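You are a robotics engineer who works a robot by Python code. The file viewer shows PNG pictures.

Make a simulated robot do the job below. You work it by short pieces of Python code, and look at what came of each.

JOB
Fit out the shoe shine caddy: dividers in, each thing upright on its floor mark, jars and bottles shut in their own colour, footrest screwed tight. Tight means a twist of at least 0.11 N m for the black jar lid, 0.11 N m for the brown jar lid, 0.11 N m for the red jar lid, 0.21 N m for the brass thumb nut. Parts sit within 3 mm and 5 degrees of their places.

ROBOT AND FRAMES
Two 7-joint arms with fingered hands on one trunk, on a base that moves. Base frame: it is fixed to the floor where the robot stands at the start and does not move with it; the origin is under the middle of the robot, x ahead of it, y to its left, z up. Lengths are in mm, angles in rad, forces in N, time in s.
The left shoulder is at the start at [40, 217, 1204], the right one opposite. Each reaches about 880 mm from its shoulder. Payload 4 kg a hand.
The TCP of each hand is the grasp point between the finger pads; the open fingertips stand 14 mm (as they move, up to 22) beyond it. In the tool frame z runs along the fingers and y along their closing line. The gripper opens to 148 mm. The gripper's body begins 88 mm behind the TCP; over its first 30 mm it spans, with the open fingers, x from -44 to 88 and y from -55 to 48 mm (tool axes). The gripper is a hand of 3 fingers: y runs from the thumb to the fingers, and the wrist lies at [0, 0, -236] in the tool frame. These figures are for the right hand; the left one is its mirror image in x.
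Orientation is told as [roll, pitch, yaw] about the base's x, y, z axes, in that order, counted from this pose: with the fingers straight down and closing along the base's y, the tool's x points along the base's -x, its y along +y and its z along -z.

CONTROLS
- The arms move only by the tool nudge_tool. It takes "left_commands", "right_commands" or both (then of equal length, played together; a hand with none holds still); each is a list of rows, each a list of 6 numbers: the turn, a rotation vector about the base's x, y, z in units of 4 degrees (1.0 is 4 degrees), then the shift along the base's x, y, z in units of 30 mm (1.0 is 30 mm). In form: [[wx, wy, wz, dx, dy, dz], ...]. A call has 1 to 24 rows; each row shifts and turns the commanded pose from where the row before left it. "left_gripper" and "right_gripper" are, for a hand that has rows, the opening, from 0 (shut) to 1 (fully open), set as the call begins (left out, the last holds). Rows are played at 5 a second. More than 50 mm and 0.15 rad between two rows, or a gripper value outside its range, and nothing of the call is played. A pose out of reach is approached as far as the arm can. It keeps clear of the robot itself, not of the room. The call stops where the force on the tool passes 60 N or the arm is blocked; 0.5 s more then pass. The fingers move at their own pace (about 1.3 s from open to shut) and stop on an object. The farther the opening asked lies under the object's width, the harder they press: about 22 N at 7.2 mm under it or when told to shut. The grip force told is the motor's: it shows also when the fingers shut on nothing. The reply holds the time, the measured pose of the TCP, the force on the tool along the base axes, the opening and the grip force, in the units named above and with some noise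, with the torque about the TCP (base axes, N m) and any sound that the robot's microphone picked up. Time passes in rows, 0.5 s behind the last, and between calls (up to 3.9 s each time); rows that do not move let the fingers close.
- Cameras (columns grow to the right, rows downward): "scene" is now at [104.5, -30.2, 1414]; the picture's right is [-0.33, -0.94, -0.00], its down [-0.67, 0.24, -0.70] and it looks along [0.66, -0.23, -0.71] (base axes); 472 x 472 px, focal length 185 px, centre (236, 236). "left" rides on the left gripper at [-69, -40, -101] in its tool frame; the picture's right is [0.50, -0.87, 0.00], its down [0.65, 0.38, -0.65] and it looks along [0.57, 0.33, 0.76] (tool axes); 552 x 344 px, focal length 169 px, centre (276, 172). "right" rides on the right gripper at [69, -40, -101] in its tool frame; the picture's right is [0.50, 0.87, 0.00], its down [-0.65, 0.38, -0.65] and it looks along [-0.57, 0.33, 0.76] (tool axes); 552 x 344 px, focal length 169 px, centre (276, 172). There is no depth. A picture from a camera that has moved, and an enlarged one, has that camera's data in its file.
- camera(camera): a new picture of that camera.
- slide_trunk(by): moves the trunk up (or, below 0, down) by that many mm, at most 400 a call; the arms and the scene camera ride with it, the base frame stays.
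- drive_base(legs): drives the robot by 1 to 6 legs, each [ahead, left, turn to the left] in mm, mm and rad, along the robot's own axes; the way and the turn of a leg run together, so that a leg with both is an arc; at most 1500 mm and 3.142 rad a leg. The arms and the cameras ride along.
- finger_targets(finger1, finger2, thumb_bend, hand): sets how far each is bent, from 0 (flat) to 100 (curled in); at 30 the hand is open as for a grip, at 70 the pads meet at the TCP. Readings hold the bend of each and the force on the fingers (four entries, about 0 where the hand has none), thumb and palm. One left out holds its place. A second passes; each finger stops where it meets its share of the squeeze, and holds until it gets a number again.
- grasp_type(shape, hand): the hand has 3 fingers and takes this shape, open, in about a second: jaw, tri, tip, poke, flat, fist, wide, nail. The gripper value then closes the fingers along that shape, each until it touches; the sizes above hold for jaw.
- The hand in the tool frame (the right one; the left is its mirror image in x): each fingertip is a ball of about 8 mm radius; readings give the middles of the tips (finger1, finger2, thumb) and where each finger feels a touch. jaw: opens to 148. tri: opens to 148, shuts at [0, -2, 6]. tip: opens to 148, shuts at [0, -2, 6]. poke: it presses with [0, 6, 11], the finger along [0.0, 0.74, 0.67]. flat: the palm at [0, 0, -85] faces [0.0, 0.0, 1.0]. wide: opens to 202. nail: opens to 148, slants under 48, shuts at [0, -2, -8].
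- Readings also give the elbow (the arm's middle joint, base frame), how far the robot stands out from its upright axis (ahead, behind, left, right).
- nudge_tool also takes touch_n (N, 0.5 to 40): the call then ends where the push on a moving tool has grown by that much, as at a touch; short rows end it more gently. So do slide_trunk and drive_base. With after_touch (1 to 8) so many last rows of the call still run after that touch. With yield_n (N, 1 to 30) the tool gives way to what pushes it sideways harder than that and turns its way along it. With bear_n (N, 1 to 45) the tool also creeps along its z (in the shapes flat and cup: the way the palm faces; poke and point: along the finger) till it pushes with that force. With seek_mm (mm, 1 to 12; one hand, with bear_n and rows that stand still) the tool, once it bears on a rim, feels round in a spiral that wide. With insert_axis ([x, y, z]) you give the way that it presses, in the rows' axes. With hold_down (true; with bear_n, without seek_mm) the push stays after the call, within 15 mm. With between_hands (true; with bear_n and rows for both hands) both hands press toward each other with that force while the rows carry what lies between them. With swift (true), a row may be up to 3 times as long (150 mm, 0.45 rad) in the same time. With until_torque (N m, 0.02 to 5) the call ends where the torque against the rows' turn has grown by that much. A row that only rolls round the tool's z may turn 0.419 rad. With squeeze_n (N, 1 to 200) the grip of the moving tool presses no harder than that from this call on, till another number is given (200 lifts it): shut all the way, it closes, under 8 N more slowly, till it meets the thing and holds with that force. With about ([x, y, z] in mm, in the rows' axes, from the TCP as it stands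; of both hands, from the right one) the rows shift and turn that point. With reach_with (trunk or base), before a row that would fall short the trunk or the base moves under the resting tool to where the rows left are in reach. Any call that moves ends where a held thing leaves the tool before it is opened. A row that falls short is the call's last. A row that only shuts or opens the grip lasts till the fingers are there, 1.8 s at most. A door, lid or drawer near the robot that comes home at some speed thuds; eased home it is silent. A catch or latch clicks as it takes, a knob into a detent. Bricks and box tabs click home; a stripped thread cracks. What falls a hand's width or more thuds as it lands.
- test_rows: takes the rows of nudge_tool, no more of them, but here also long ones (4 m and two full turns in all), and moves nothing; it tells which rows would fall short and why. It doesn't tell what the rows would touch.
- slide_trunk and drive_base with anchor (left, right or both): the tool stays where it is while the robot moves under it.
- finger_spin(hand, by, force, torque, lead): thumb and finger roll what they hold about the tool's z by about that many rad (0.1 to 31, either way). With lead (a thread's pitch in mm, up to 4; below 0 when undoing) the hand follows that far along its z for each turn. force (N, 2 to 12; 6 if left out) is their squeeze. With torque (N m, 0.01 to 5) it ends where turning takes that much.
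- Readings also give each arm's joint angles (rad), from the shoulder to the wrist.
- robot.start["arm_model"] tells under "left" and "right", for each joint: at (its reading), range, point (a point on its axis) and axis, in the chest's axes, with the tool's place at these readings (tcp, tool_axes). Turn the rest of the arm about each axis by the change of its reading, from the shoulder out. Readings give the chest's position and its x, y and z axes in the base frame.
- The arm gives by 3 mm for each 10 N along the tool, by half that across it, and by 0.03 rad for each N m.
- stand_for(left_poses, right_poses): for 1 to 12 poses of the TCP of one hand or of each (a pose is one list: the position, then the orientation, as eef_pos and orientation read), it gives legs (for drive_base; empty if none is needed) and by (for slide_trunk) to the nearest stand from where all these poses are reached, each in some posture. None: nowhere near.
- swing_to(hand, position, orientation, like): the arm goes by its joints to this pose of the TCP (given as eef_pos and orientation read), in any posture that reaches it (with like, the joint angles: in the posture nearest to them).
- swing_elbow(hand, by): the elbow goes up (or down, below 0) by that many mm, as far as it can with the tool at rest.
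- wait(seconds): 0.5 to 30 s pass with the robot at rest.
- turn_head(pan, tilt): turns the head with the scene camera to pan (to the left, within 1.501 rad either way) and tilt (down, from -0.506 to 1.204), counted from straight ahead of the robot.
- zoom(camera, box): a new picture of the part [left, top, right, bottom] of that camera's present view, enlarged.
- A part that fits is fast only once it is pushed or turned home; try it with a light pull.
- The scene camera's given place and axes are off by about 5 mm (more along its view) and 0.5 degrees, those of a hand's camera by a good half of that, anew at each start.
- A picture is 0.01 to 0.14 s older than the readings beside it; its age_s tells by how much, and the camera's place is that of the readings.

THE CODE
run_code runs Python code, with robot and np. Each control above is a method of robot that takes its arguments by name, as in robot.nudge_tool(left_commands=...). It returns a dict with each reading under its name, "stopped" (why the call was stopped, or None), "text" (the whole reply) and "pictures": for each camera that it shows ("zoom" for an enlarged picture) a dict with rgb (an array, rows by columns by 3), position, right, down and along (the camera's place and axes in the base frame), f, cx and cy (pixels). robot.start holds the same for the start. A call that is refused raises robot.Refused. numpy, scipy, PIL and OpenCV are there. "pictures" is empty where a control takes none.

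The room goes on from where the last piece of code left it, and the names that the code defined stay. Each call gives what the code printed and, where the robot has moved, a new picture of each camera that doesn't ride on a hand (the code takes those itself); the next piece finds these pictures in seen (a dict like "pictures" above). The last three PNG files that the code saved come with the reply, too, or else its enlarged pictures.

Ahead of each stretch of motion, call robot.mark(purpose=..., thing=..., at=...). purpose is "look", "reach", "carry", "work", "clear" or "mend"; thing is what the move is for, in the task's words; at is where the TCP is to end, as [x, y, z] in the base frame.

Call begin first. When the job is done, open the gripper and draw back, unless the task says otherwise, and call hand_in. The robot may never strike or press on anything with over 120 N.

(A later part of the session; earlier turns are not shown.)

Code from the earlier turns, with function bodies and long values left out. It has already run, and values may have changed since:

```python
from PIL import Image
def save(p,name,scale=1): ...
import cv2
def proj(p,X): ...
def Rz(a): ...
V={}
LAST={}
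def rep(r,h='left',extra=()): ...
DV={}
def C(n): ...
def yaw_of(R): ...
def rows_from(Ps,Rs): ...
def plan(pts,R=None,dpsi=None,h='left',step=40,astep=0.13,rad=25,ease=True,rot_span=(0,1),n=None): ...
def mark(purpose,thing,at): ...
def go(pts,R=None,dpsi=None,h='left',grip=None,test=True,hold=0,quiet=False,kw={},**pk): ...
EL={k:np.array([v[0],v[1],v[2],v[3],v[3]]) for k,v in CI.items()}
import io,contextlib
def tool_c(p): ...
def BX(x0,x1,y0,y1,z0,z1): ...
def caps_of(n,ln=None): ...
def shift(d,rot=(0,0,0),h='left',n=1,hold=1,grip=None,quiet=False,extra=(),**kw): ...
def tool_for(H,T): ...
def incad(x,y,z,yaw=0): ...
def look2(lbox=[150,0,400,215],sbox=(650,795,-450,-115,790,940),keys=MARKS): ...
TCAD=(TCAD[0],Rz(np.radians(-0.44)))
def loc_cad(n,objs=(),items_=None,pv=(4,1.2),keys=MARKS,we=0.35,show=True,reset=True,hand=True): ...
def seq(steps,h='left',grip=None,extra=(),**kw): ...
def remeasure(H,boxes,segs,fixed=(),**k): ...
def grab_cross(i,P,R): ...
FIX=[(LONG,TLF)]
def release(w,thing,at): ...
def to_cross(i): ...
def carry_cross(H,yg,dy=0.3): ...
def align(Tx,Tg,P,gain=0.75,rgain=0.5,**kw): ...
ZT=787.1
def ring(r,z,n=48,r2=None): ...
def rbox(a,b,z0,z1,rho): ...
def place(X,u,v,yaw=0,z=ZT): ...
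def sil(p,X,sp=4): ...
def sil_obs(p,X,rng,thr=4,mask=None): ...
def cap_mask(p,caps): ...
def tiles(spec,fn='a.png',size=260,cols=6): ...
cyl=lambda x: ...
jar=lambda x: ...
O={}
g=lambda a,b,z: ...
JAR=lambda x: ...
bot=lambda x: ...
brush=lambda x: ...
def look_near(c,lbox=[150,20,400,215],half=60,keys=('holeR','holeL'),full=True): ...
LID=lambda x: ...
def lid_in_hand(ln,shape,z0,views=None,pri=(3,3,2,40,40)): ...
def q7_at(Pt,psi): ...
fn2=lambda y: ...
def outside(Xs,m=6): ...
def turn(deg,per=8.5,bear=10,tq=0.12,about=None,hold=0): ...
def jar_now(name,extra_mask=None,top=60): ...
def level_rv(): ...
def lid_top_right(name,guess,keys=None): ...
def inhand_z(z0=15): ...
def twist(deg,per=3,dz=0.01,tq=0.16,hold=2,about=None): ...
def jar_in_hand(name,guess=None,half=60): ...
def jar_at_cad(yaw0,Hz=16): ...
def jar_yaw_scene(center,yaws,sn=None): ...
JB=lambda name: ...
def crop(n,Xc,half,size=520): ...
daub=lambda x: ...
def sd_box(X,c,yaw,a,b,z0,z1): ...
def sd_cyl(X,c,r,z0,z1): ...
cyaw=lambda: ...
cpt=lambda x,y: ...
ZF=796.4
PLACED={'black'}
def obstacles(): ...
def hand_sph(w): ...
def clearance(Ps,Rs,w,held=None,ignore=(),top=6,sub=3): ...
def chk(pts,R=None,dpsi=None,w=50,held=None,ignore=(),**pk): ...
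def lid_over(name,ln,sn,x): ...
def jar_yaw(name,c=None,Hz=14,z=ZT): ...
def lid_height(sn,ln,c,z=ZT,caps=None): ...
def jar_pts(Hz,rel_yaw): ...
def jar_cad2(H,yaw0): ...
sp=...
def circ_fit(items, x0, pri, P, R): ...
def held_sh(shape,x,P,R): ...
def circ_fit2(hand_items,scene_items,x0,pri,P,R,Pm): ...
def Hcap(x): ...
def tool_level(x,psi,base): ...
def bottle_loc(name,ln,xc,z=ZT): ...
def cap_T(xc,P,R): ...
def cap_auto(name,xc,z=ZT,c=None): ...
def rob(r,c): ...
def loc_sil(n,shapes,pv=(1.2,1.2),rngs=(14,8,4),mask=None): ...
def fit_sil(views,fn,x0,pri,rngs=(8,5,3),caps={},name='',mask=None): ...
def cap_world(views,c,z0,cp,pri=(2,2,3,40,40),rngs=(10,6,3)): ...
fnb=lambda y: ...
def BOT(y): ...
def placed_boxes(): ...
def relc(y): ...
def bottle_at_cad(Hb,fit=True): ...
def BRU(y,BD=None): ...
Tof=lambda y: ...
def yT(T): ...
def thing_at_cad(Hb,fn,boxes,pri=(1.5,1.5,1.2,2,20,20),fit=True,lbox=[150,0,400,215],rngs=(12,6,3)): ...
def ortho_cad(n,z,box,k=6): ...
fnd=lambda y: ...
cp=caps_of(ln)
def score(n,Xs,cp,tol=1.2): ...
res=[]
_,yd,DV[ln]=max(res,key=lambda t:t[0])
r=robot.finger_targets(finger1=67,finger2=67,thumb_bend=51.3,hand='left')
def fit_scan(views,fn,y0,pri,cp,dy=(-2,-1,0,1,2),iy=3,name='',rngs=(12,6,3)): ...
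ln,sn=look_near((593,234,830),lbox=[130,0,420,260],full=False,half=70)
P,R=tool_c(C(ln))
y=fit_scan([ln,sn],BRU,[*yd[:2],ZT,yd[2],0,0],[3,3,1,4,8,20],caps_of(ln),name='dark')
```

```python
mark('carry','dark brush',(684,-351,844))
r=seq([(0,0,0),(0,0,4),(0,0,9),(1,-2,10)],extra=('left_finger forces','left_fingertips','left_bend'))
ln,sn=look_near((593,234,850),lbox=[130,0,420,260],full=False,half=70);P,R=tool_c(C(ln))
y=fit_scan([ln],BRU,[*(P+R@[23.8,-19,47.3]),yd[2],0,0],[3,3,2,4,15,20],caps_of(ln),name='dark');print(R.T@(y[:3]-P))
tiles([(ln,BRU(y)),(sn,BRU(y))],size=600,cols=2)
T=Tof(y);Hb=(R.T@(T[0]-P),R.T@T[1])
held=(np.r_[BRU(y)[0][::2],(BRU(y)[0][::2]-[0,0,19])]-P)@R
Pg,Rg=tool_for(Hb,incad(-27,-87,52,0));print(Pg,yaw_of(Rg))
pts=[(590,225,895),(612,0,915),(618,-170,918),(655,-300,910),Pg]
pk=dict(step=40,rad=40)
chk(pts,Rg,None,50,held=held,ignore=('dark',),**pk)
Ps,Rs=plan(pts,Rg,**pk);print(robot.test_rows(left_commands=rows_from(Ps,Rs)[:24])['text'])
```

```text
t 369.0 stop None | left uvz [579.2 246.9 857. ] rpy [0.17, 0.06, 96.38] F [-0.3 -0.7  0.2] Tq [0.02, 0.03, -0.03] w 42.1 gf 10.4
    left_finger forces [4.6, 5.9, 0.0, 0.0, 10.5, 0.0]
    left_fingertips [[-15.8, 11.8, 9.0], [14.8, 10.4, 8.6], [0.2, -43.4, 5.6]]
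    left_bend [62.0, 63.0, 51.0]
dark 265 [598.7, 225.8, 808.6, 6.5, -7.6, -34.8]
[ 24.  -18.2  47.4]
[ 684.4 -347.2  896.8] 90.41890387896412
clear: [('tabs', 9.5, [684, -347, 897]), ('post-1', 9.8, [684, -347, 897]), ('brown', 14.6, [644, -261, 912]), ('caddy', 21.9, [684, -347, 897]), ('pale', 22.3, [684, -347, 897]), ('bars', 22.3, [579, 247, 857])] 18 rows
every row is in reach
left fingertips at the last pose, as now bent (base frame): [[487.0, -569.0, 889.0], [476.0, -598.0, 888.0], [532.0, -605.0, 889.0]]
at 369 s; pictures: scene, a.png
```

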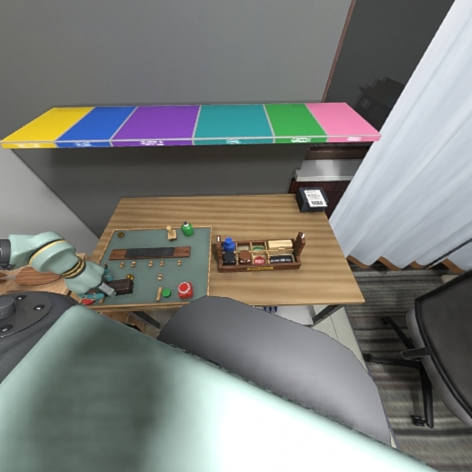

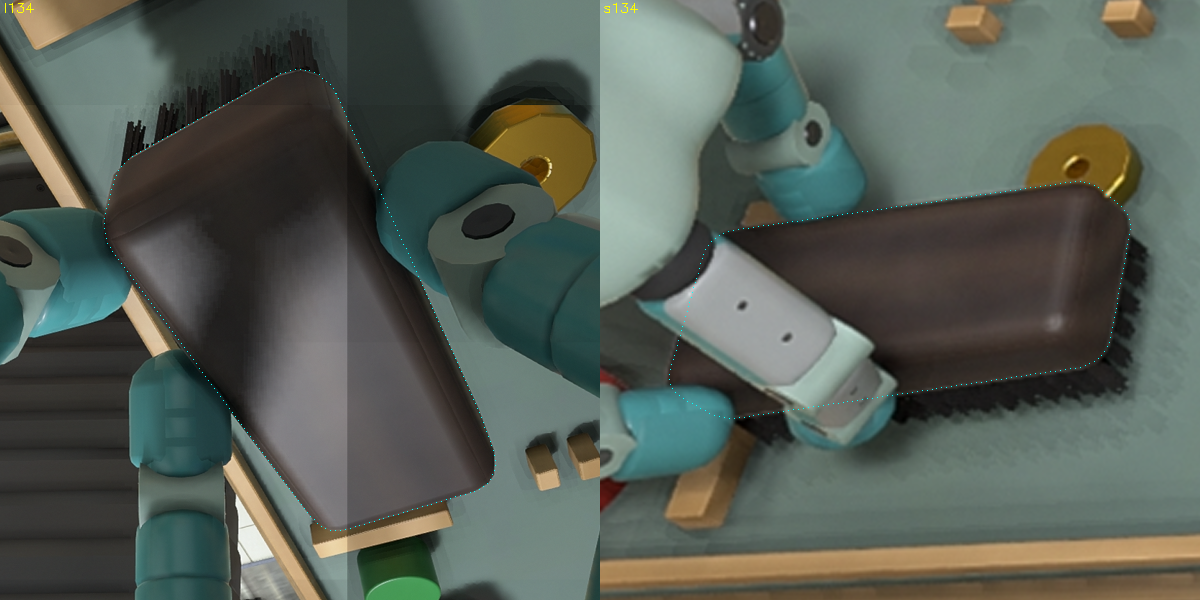

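```python
y[5]=-22;T=Tof(y);Hb=(R.T@(T[0]-P),R.T@T[1]);Pg,Rg=tool_for(Hb,incad(-27,-87,52,0));pts[-1]=Pg
r=go(pts,Rg,hold=1,**pk)
DB=[BX(-22,22,-49,49,0,46)]
def thing_at_cad(Hb,fn,boxes,pri=(1.5,1.5,1.2,2,15,20),lbox=[130,0,420,260],dy=(-1,0,1),rngs=(12,6,3)):
    ks=[k for k in('GREEN','RED') if k in EL]
    ln,sn=look2(lbox=lbox,keys=ks+[k for k in('holeR','holeL') if k in EL]);P,R=tool_c(C(ln));T=(P+R@Hb[0],R@Hb[1])
    loc_cad(ln,[(boxes,T)]+placed_boxes()+FIX,pv=(1.2,1.2),keys=ks);cp=caps_of(ln);P,R=tool_c(C(ln));T=(P+R@Hb[0],R@Hb[1])
    y=y0=yT(T);print('by hand pose',relc(y0))
    y=fit_scan([ln,sn],fn,y0,pri,cp,dy=dy,rngs=rngs);print('fit',relc(y))
    tiles([(ln,fn(y)),(sn,fn(y))],size=750,cols=2);return y,P,R,ln,sn
y,P,R,ln,sn=thing_at_cad(Hb,BRU,DB)
```

```text
t 373.9 stop None | left uvz [ 683.  -348.   896.6] rpy [1.26, -0.57, 90.59] F [ 0.3  0.2 -0.6] Tq [0.024, 0.021, -0.04] w 42.5 gf 9.9
no features
l135 [(68, 0.24), (175, 1.32), (26, 0.27)] [ 0.2 -3.6 -1.5  0.1 -0.3  0.8] sd [1.1 1.4 0.8 0.3 0.2 0.1]
by hand pose [-27.7 -88.6  51.6   0.1   0.1   0. ]
 336 [700.5, -371.0, 848.9, 0.9, 22.7, -16.5]
fit [-27.5 -87.5  52.4   0.3   1.3  -0.9]
at 374 s; pictures: scene, a.png
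```

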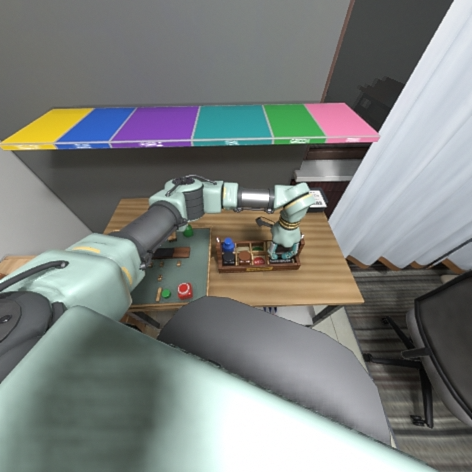

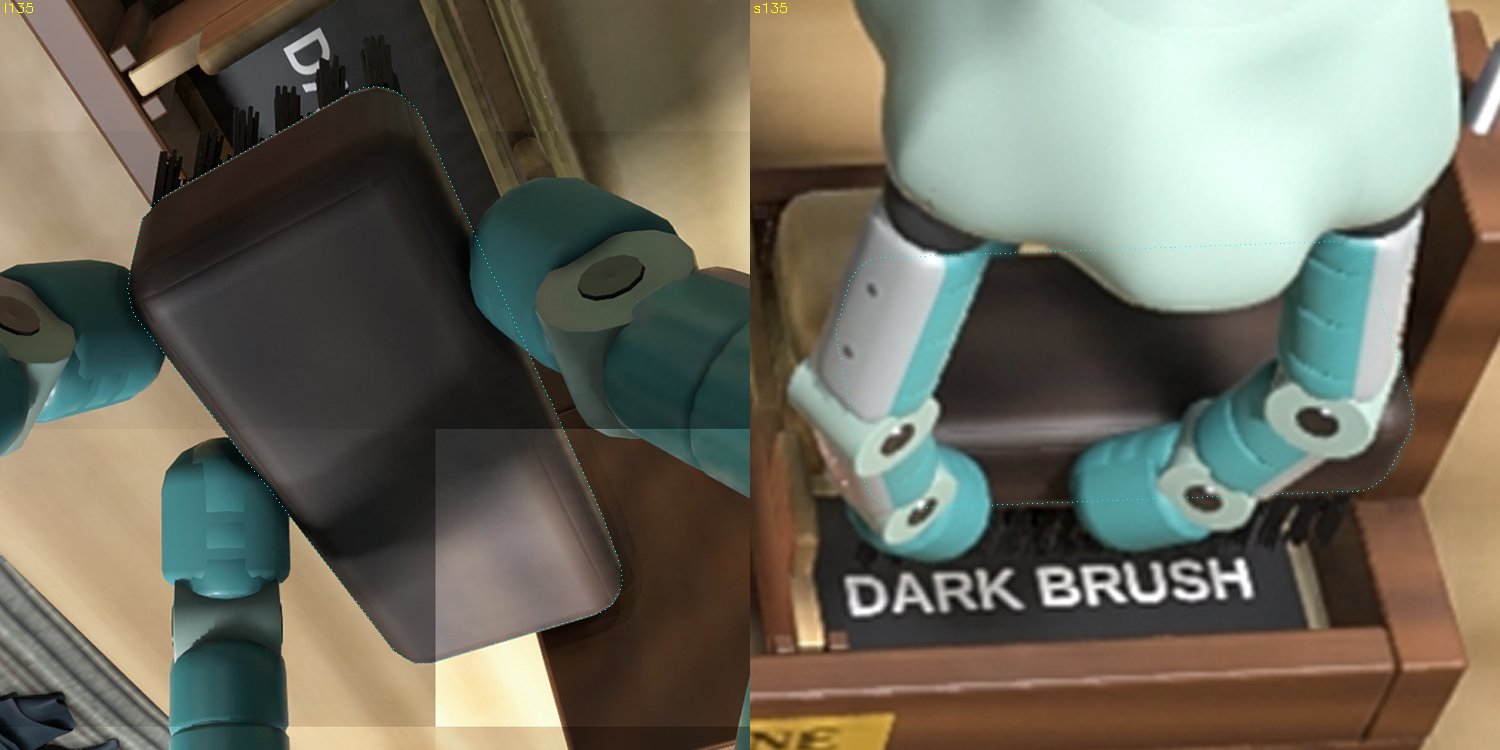

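```python
r=seq([(1.2,-2,-2),(0.6,-0.9,-4),(0,0,-8),(0,0,-9),(0,0,-9),(0,0,-7)],touch_n=3)
y,P,R,ln,sn=thing_at_cad(Hb,BRU,DB)
print('thumb tip in caddy',TCAD[1].T@(P+R@np.array(LAST['left_fingertips'][2])-TCAD[0]),[ (TCAD[1].T@(P+R@np.array(t)-TCAD[0])) for t in LAST['left_fingertips'][:2]])
```

```text
t 376.2 stop None | left uvz [ 686.2 -349.7  857.5] rpy [1.32, -0.63, 90.65] F [-0.   0.1 -0.1] Tq [0.009, 0.004, -0.01] w 42.5 gf 9.6
no features
l136 [(56, 0.3), (181, 0.94), (21, 0.33)] [ 0.8 -6.  -2.3  1.   0.4  1.6] sd [1.4 1.3 0.7 0.2 0.2 0.1]
by hand pose [-25.3 -89.8  12.6   0.1   0.3   0.2]
 321 [703.0, -372.2, 809.8, 0.9, 22.6, -15.4]
fit [-25.  -88.8  13.3   0.3   1.3  -0.9]
thumb tip in caddy [  1.2 -66.6  54. ] [array([-54.1, -50.5,  52.5]), array([-52.7, -81.1,  52.3])]
at 376 s; pictures: scene, a.png
```

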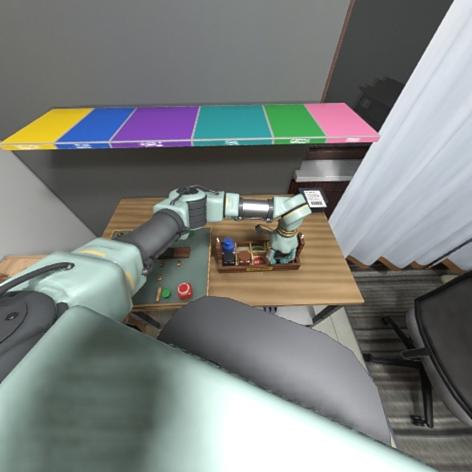

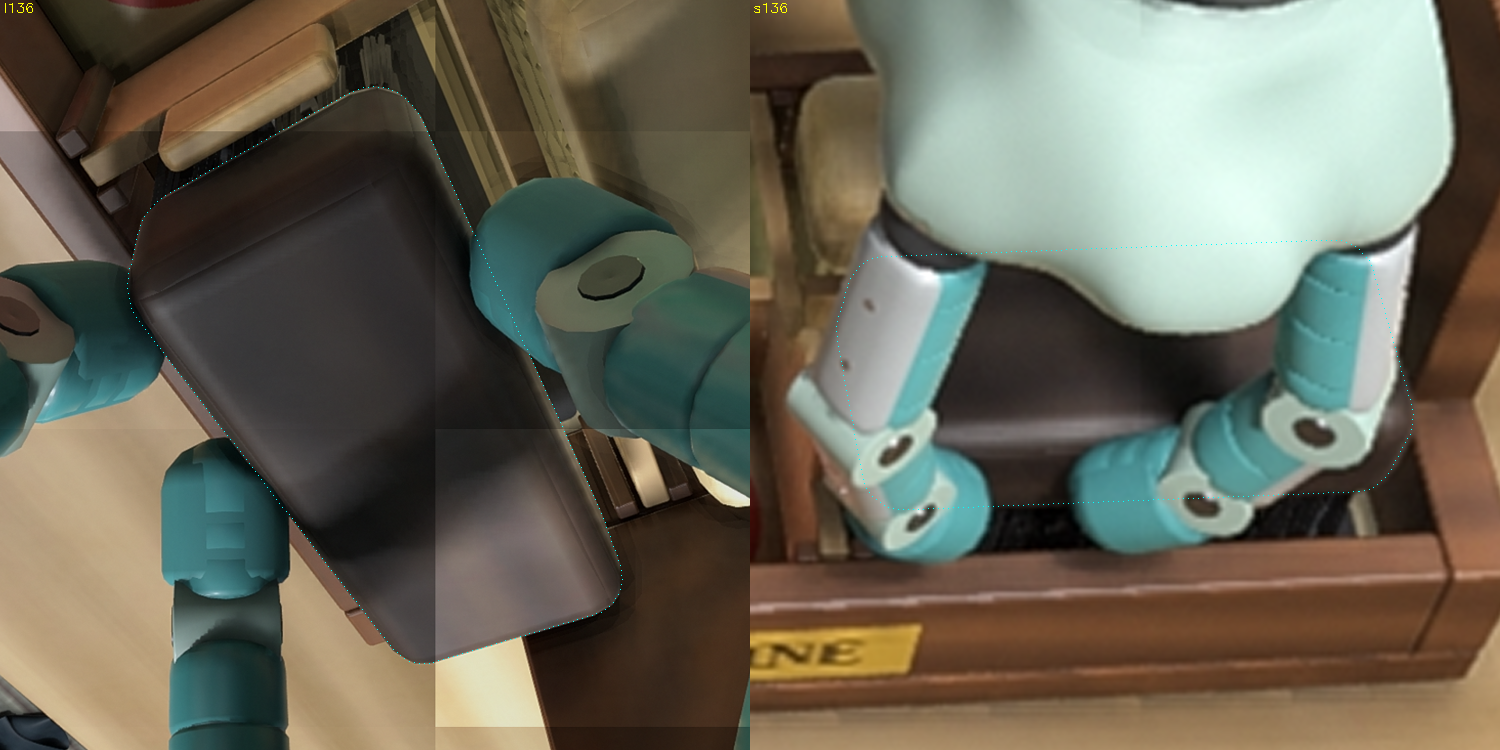

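```python
r=seq([(0.1,-1.4,-3),(0,0,-4),(0,0,-3),(0,0,-1.8),(0,0,-1.2),(0,0,-1),(0,0,-0.8)],touch_n=2,extra=('left_touch','left_finger forces','left_bend'))
y,P,R,ln,sn=thing_at_cad(Hb,BRU,DB)
print('tips in caddy',[ (TCAD[1].T@(P+R@np.array(t)-TCAD[0])) for t in LAST['left_fingertips']])
```

```text
t 377.5 stop stopped in row 4 (left hand): the force on the tool changed by as much as was asked; the commanded pose now lies on the row's line, as far along as the tool got | left uvz [ 684.8 -350.9  851.1] rpy [1.32, -0.63, 90.65] F [-0.5 -0.2 -1.1] Tq [0.013, -0.005, -0.01] w 42.2 gf 10.2
    left_touch [[-14.8, 6.7, 8.6], [15.0, 5.3, 9.5], [-0.2, -37.7, 5.7]]
    left_finger forces [4.5, 5.7, 0.0, 0.0, 10.2, 0.0]
    left_bend [63.0, 63.0, 51.0]
no features
l137 [(54, 0.32), (182, 0.88), (21, 0.41)] [-0.  -8.2 -1.   0.9  0.7  0.3] sd [1.  1.3 0.7 0.2 0.1 0.1]
by hand pose [-26.5 -91.7   6.6   0.    0.3   0.2]
 188 [701.7, -375.6, 801.4, 0.9, -5.2, -33.3]
fit [-26.3 -92.1   5.    0.3  -0.3  -1.9]
tips in caddy [array([-55.4, -53.6,  46.4]), array([-55.4, -83.3,  46.2]), array([  0. , -68.6,  48. ])]
at 378 s; pictures: scene, a.png
```

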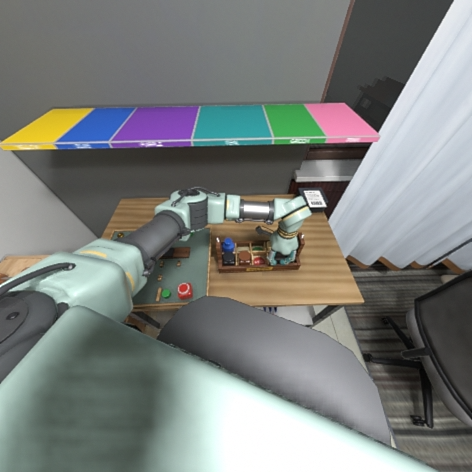

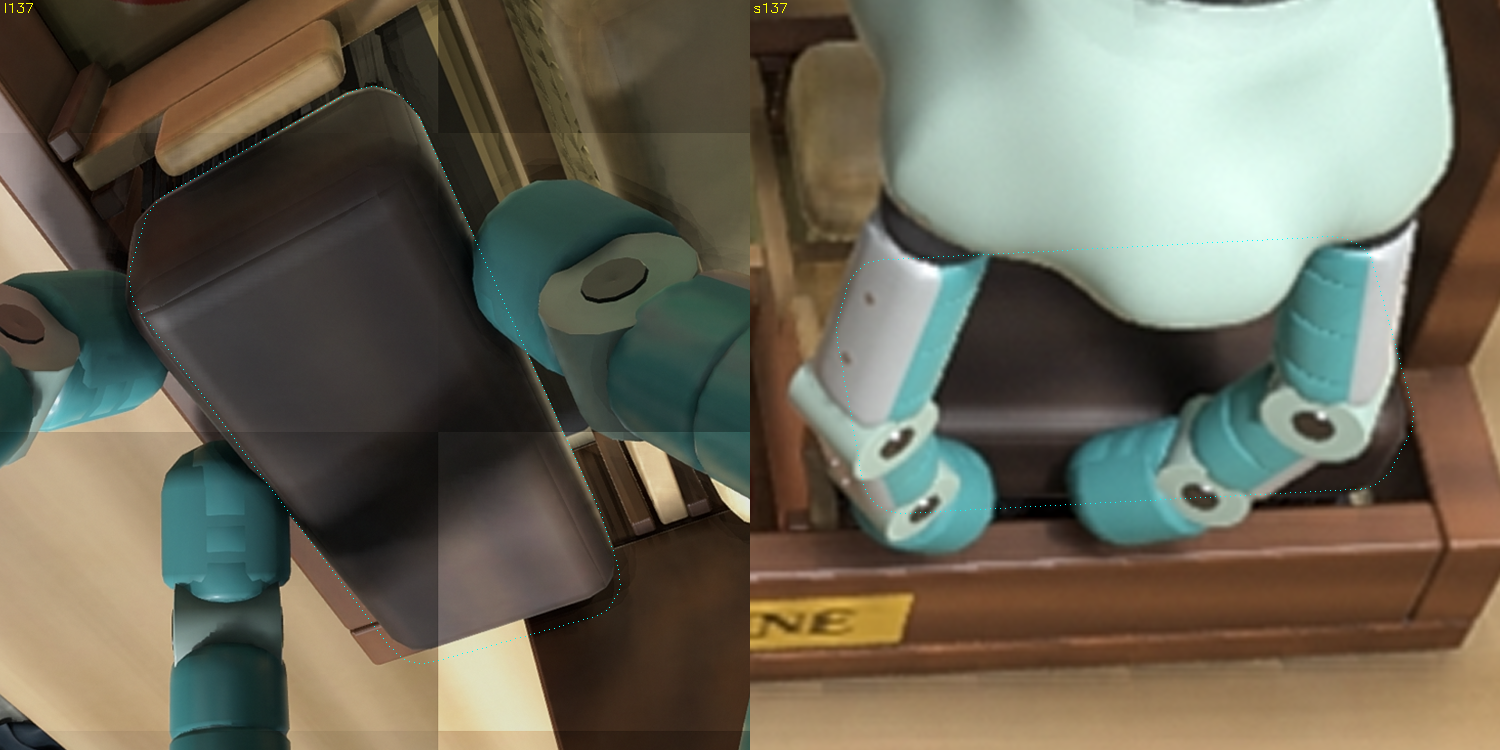

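```python
cp=caps_of(ln);y0=yT((P+R@Hb[0],R@Hb[1]));best=None
for pit in (20,40,60,80,100):
    x0=y0.copy();x0[4]=pit;x0[2]-=pit*0.024;x0[1]+=pit*0.042
    with contextlib.redirect_stdout(io.StringIO()): yy=fit_scan([ln,sn],BRU,x0,[1.5,1.5,1.2,2,2,15],cp,dy=(-1,0,1),rngs=(10,5,3))
    s=score(ln,BRU(yy),cp)+score(sn,BRU(yy),cp);print(pit,s,relc(yy))
    if best is None or s>best[0]: best=(s,yy)
y=best[1]
q=crop(ln,incad(-40,-42,30)[0],26,800);q2=crop('l136',incad(-40,-42,30)[0],26,800)
Image.fromarray(np.clip(np.hstack([q['rgb'],q2['rgb']])*2.0,0,255).astype(np.uint8)).save('b.png')
tiles([(ln,BRU(y)),(sn,BRU(y))],size=600,cols=2)
```

```text
20 190 [-26.6 -91.3   4.8   0.1   0.9  -1.3]
40 223 [-27.1 -90.7   3.1   0.3   2.5  -0.4]
60 247 [-27.4 -89.7   4.1   0.1   3.5   0.3]
80 281 [-27.1 -88.    5.9   0.2   4.9   0. ]
100 323 [-27.4 -87.3   6.6   0.    5.6   0.7]
at 378 s; pictures: b.png, a.png
```

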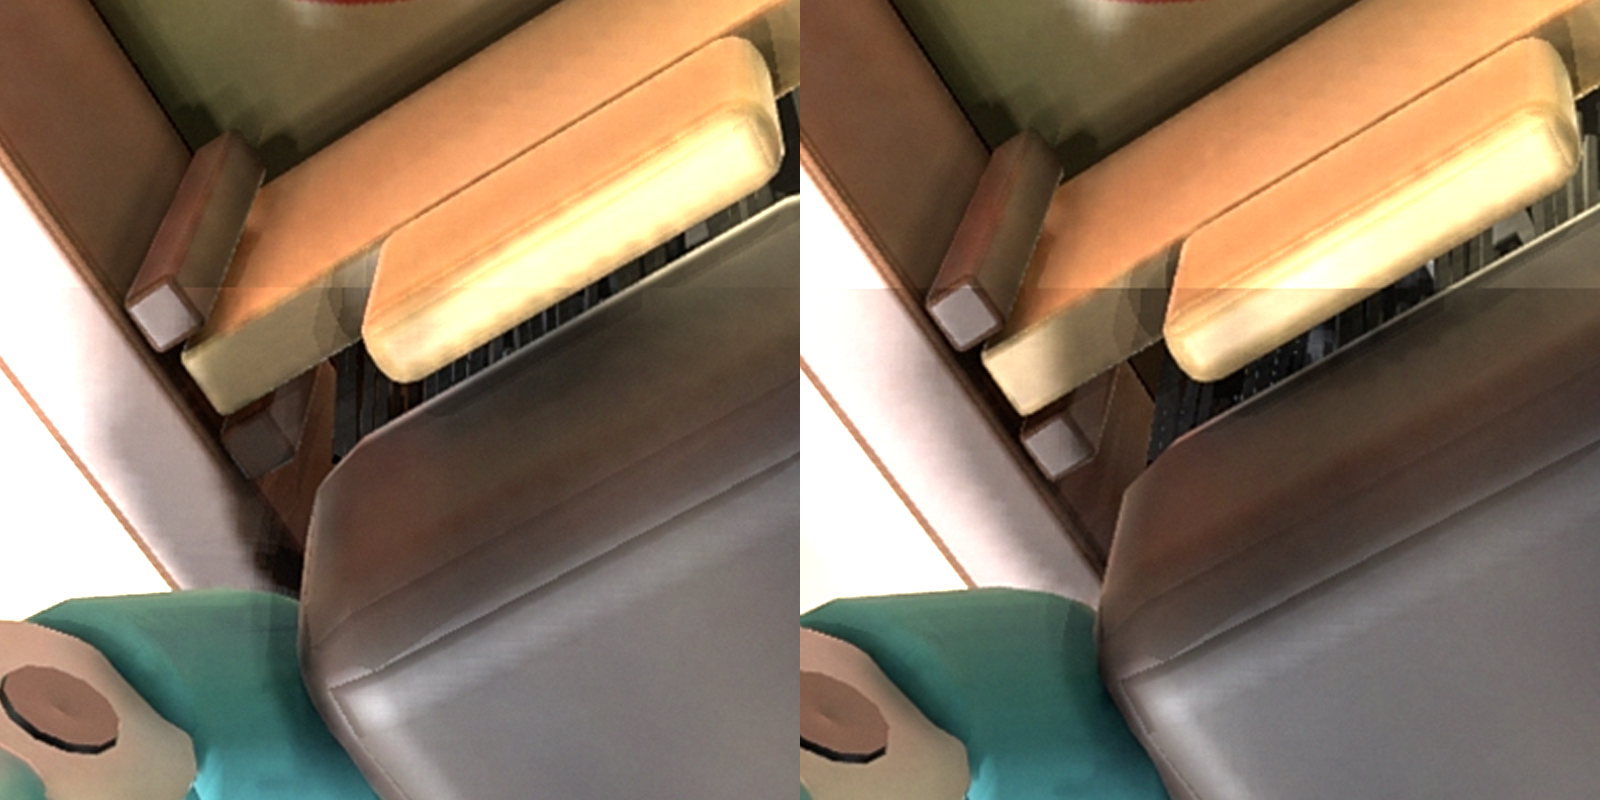

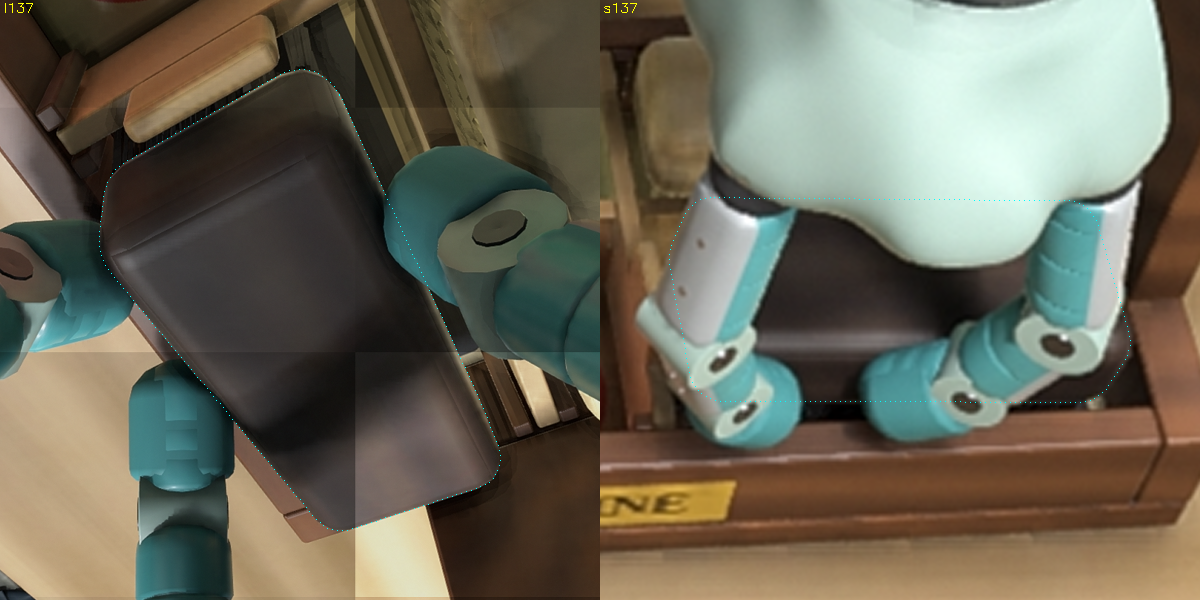

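```python
mark('mend','dark brush',(687,-351,844))
r=seq([(1.9,0,0.5),(0,0,-1.5),(0,0,-1.5),(0,0,-1.5),(0,0,-1.2),(0,0,-1.2)],touch_n=4,extra=('left_touch','left_finger forces','left_bend'))
def brush_now(Hb,pits=(0,30,60,90)):
    ks=[k for k in('GREEN','RED') if k in EL]
    ln,sn=look2(lbox=[130,0,420,260],keys=ks+['holeR']);P,R=tool_c(C(ln));T=(P+R@Hb[0],R@Hb[1])
    loc_cad(ln,[(DB,T)]+placed_boxes()+FIX,pv=(1.2,1.2),keys=ks);cp=caps_of(ln);P,R=tool_c(C(ln));y0=yT((P+R@Hb[0],R@Hb[1]));best=None;print('by hand',relc(y0))
    for pit in pits:
        x0=y0.copy();x0[4]=pit;x0[2]-=pit*0.024;x0[1]+=pit*0.042
        with contextlib.redirect_stdout(io.StringIO()): yy=fit_scan([ln,sn],BRU,x0,[1.5,1.5,1.2,2,4,15],cp,dy=(-1,0,1),rngs=(10,5,3))
        s=score(ln,BRU(yy),cp)+score(sn,BRU(yy),cp);print(pit,s,relc(yy))
        if best is None or s>best[0]: best=(s,yy)
    y=best[1];tiles([(ln,BRU(y)),(sn,BRU(y))],size=700,cols=2)
    print('tips in caddy',[ (TCAD[1].T@(P+R@np.array(t)-TCAD[0])) for t in LAST['left_fingertips']]);return y,P,R,ln,sn
y,P,R,ln,sn=brush_now(Hb)
```

```text
t 379.1 stop None | left uvz [ 687.  -352.5  846.8] rpy [1.2, -0.57, 90.59] F [-0.8  0.  -0.4] Tq [-0.009, -0.004, 0.0] w 42.1 gf 10.3
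    left_touch [[-15.4, 5.9, 9.3], [14.7, 5.5, 7.8], [0.2, -38.1, 6.2]]
    left_finger forces [4.3, 5.9, 0.0, 0.0, 10.2, 0.0]
    left_bend [63.0, 63.0, 51.0]
no features
l138 [(52, 0.3), (176, 0.93), (22, 0.41)] [-0.5 -7.5 -2.   1.2 -0.3 -0.2] sd [1.1 1.3 0.7 0.2 0.2 0.1]
by hand [-24.4 -92.8   2.3   0.1   0.2   0.2]
0 220 [-24.7 -92.6   3.4   0.   -0.5  -0.9]
30 250 [-25.4 -90.7   1.7   0.6   2.9  -0.1]
60 314 [-25.1 -89.7   2.7   0.1   3.9  -0. ]
90 260 [-25.3 -88.8   2.5   0.    5.1   0.4]
tips in caddy [array([-53.4, -54.7,  42.1]), array([-53.4, -84.4,  41.8]), array([  2. , -69.7,  43.7])]
at 379 s; pictures: scene, a.png
```

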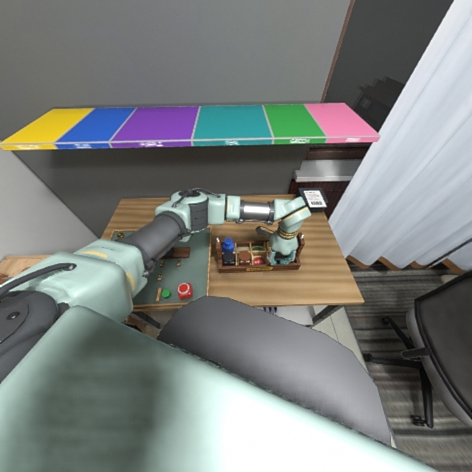

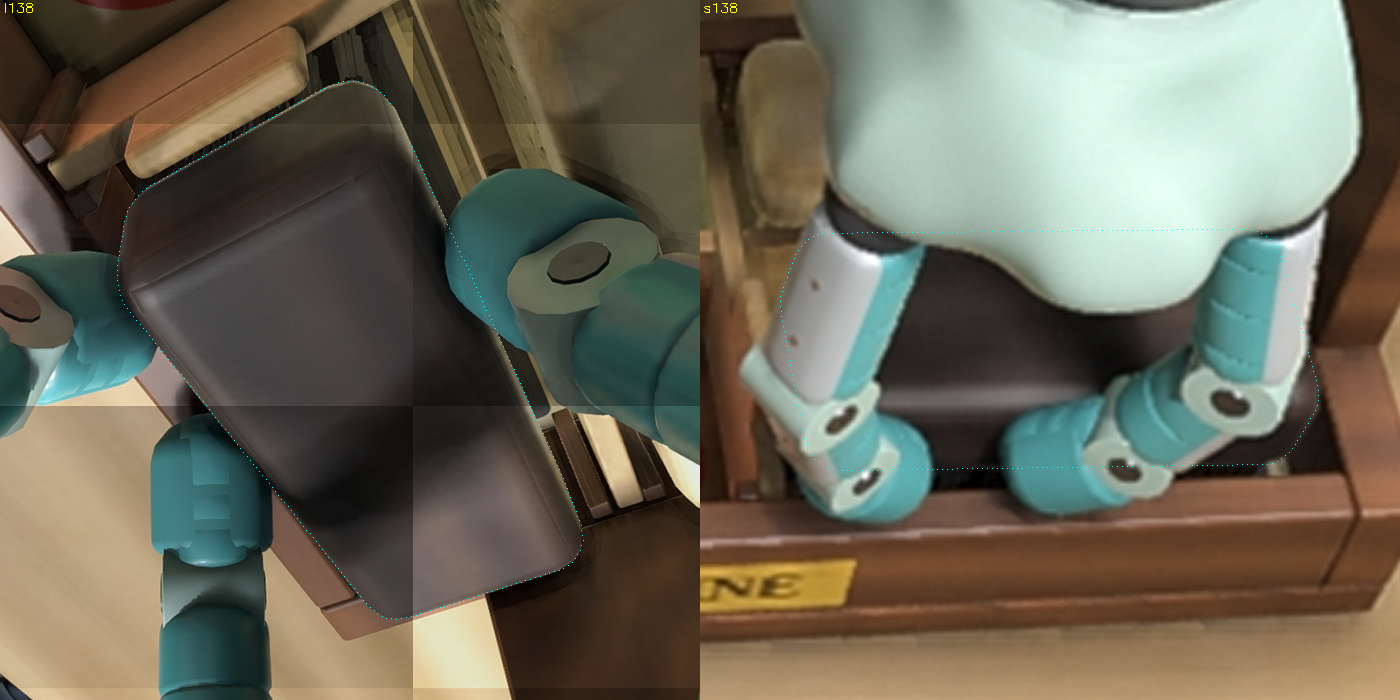

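```python
mark('carry','dark brush',(687,-351,844))
r=seq([(0,0.7,-1),(0,0.4,-1),(0,0,-0.9),(0,0,-0.8)],touch_n=4,extra=('left_touch','left_finger forces','left_bend'))
y,P,R,ln,sn=brush_now(Hb,(0,20,40))
```

```text
t 380.2 stop None | left uvz [ 686.5 -350.4  843. ] rpy [1.2, -0.46, 90.59] F [-0.9  1.7  1.2] Tq [-0.081, -0.013, 0.01] w 42.0 gf 10.0
    left_touch [[-14.6, 6.2, 8.3], [13.8, 6.3, 7.8], [-1.1, -37.7, 5.3]]
    left_finger forces [3.7, 6.2, 0.0, 0.1, 10.2, 0.1]
    left_bend [63.0, 64.0, 51.0]
no features
l139 [(54, 0.3), (188, 1.34), (21, 0.33)] [-0.8 -6.9 -2.5  0.7  0.2  0.5] sd [1.4 1.5 0.8 0.2 0.2 0.1]
by hand [-24.2 -91.4  -1.4   0.1   0.1   0.2]
0 267 [-25.2 -90.    0.3  -0.5   1.    0.3]
20 243 [-25.3 -89.7   0.4  -0.6   1.3   0.6]
40 214 [-25.5 -89.4  -0.4  -0.6   2.1   0.9]
tips in caddy [array([-53.2, -53.2,  38.3]), array([-53.6, -81.9,  38.7]), array([  2.3, -68.1,  39.9])]
at 380 s; pictures: scene, a.png
```

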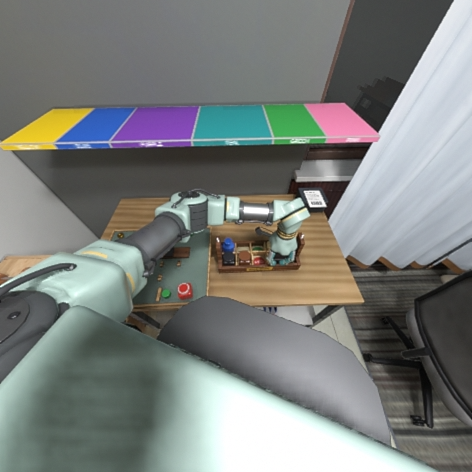

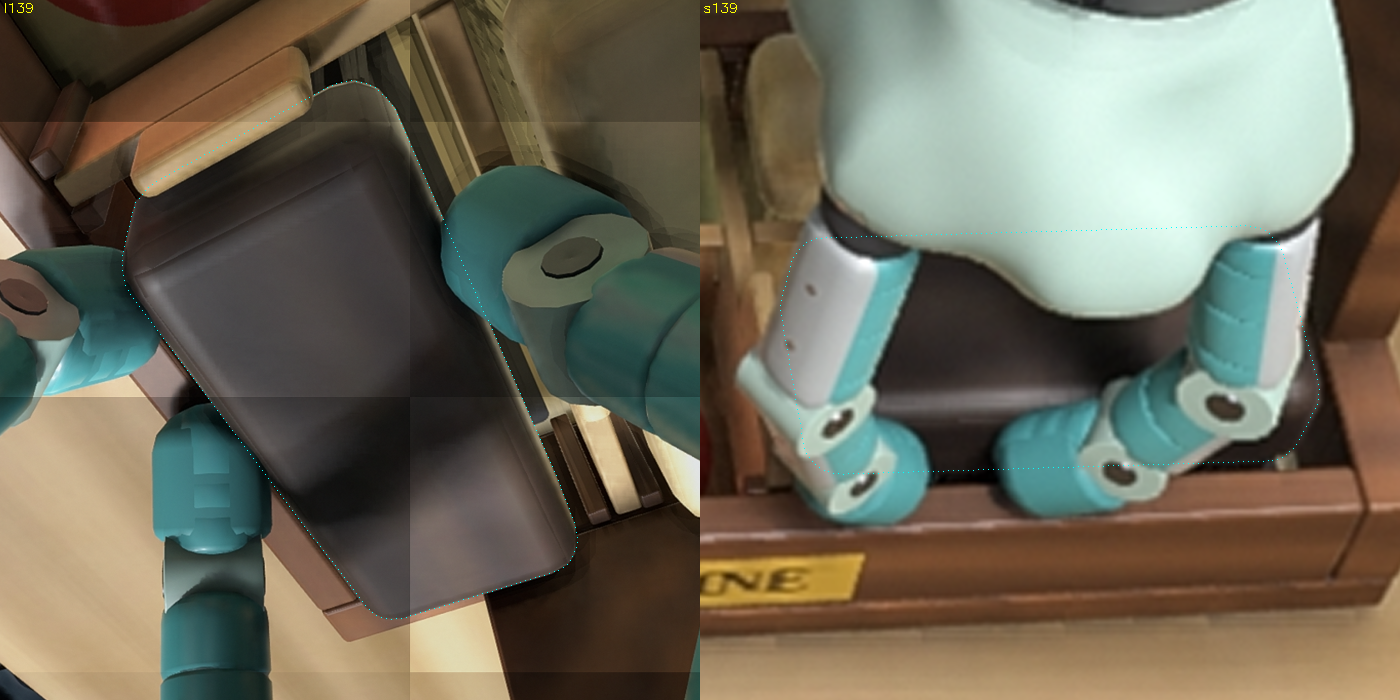

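```python
mark('clear','dark brush',(686,-350,885))
r=robot.finger_targets(finger1=59,finger2=59,thumb_bend=48.7,hand='left');rep(r,'left',('left_fingertips','left_finger forces','left_bend','left_touch'))
assert max(r['left_finger forces'])<1.5
r=seq([(0,0,3),(0,0,7),(0,0,12),(-1,1,14)],extra=('left_finger forces',))
PLACED.add('dark')
ln,sn=look2(lbox=[130,0,420,260],keys=['GREEN','RED','holeR']);loc_cad(ln,placed_boxes()+FIX,pv=(1.2,1.2),keys=['GREEN','RED']);cp=caps_of(ln)
sp=[]
for k,c0 in(('dark',(-25,-90)),('pale',(31,-91))):
    f=lambda y,k=k:BRU(y,O[k][3:]);yy=fit_scan([ln,sn],f,[*cpt(*c0),ZF,0.6,0,0],[2,2,1,2,8,8],cp,dy=(-1,0,1));print(k,relc(yy));sp.append((ln,f(yy)))
tiles(sp,size=600,cols=2);save(V[ln],'b.png',0.5)
```

```text
t 381.6 stop None | left uvz [ 686.4 -351.9  844. ] rpy [1.2, -0.63, 90.54] F [-1.8  0.6  2.3] Tq [0.025, -0.033, -0.01] w 51.7 gf 0.9
    left_fingertips [[-20.0, 15.1, 8.4], [20.3, 16.3, 8.4], [0.1, -47.7, 7.1]]
    left_finger forces [1.3, 0.0, 0.0, 0.1, 1.6, 0.1]
    left_bend [60.0, 59.0, 49.0]
    left_touch [[-23.2, 10.9, 18.5], None, [0.5, -57.9, -0.3]]
Traceback (most recent call last):
  File "code205", line 3, in <module>
    assert max(r['left_finger forces'])<1.5
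           ^^^^^^^^^^^^^^^^^^^^^^^^^^^^^^^^
AssertionError
at 382 s; pictures: scene
```

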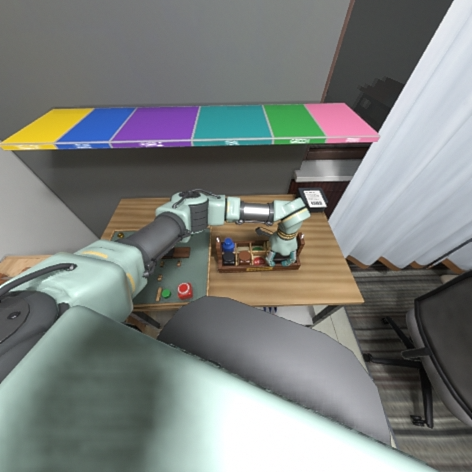

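```python
r=seq([(0,0,2),(0,0,4),(0,0,8),(0,0,12),(-1,1,12)],extra=('left_finger forces',))
PLACED.add('dark')
ln,sn=look2(lbox=[130,0,420,260],keys=['GREEN','RED','holeR']);loc_cad(ln,placed_boxes()+FIX,pv=(1.2,1.2),keys=['GREEN','RED']);cp=caps_of(ln)
sp=[]
for k,c0 in(('dark',(-25,-90)),('pale',(32,-91))):
    f=lambda y,k=k:BRU(y,O[k][3:]);yy=fit_scan([ln,sn],f,[*cpt(*c0),ZF,0.6,0,0],[2,2,1,2,8,8],cp,dy=(-2,-1,0,1,2),rngs=(20,12,6,3));print(k,relc(yy));sp.append((ln,f(yy)))
tiles(sp,size=600,cols=2);save(V[ln],'b.png',0.5)
```

```text
t 383.3 stop None | left uvz [ 685.5 -349.1  879.4] rpy [1.32, -0.63, 90.54] F [ 0.9 -1.1  0.4] Tq [-0.007, -0.035, 0.01] w 52.7 gf 0.1
    left_finger forces [0.0, 0.0, 0.0, 0.1, 0.1, 0.1]
no features
l140 [(54, 0.26), (287, 1.35), (28, 0.32)] [-0.8 -2.9 -2.7  0.5 -0.1  0.7] sd [1.4 1.5 0.7 0.3 0.2 0.2]
 351 [704.1, -373.8, 796.2, -0.0, 15.0, 2.4]
dark [-23.9 -90.4  -0.3  -0.6   0.9   0.1]
 243 [761.2, -374.6, 795.2, 2.1, -9.9, -4.4]
pale [ 33.2 -91.7  -1.2   1.5  -0.6  -0.3]
at 383 s; pictures: scene, a.png, b.png
```

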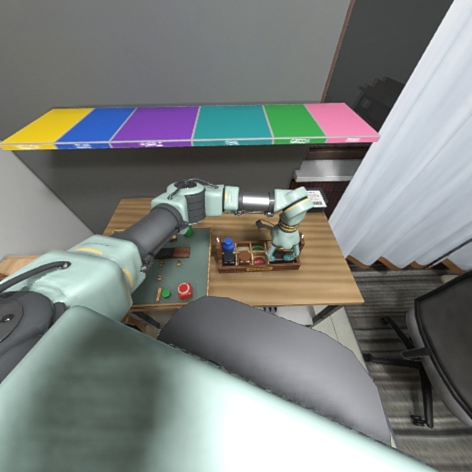

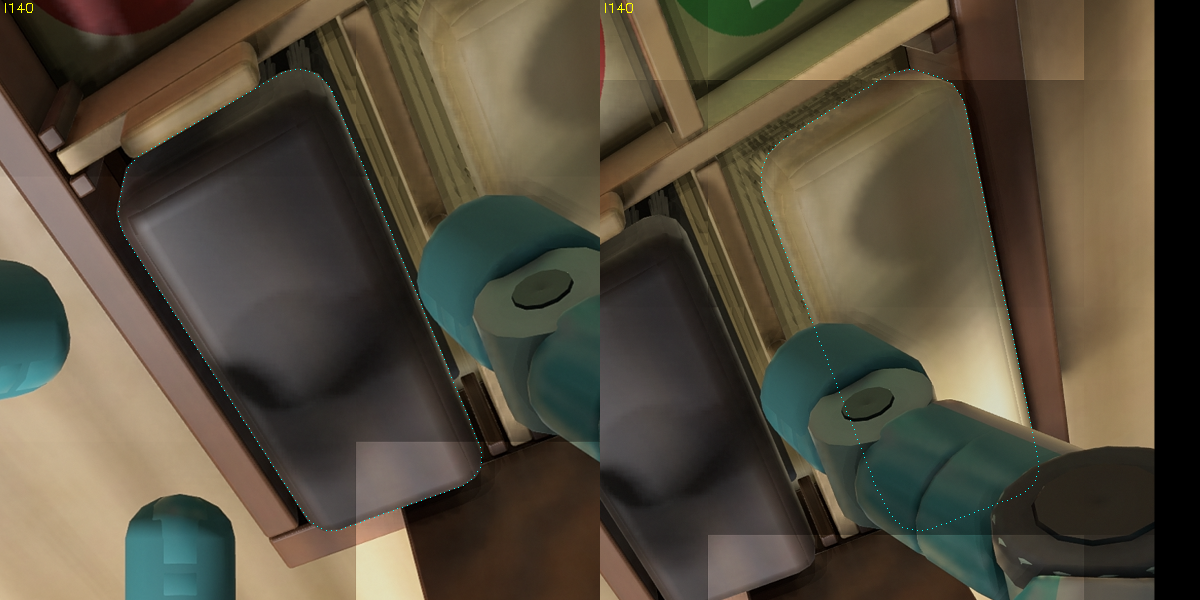

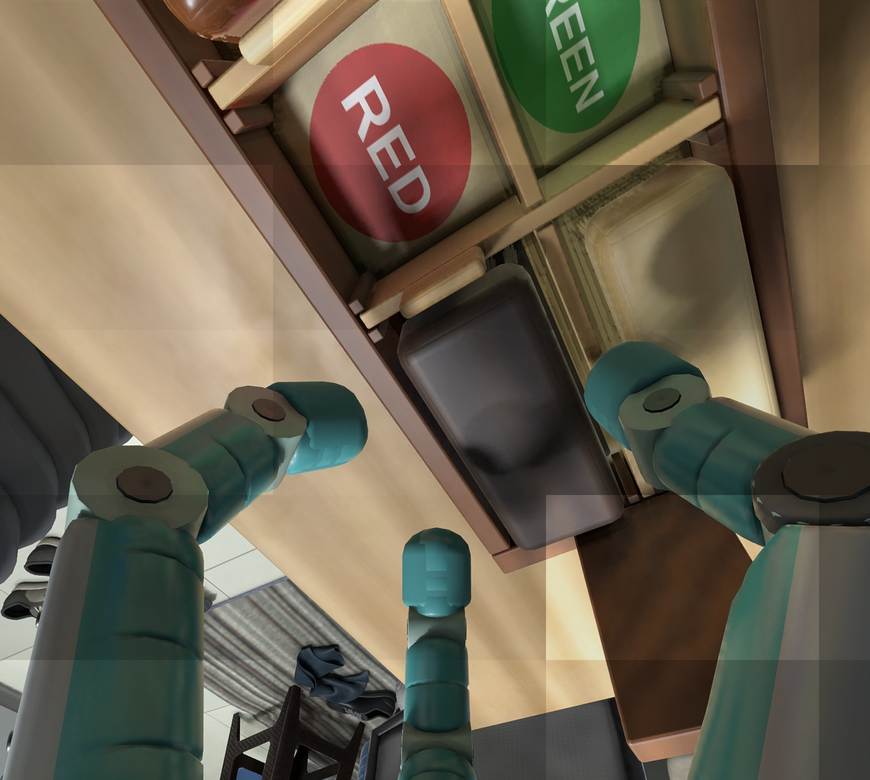

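```python
def ortho_t(n,z,box,k=6):
    x0,x1,y0,y1=box;ys=np.arange(y1,y0,-1/k);xs=np.arange(x1,x0,-1/k);Y,X=np.meshgrid(ys,xs)
    Pw=np.stack([X,Y,0*X+z],-1);q=proj(C(n),Pw).astype(np.float32)-.5
    im=cv2.remap(V[n]['rgb'],q[...,0],q[...,1],cv2.INTER_CUBIC)
    for yy_ in np.arange(np.ceil(y0/10)*10,y1,10):
        cc=int((y1-yy_)*k);cv2.line(im,(cc,0),(cc,8),(255,255,0),1);cv2.putText(im,str(int(yy_)),(cc-12,20),0,0.35,(255,255,0),1)
    for xx_ in np.arange(np.ceil(x0/10)*10,x1,10):
        rr=int((x1-xx_)*k);cv2.line(im,(0,rr),(8,rr),(255,255,0),1);cv2.putText(im,str(int(xx_)),(10,rr+4),0,0.35,(255,255,0),1)
    return im
bx=(535,635,280,385)
x=fit_sil(['lred'],LID,O['redlid'][:2],[3,3],name='redlid')
Image.fromarray(np.vstack([np.hstack([ortho_t(n,z,bx) for z in(787.1,792,797)]) for n in('lred','s0')])).save('a.png')
```

```text
redlid [578.7, 338.7] med 0.67 305
at 383 s; pictures: a.png
```

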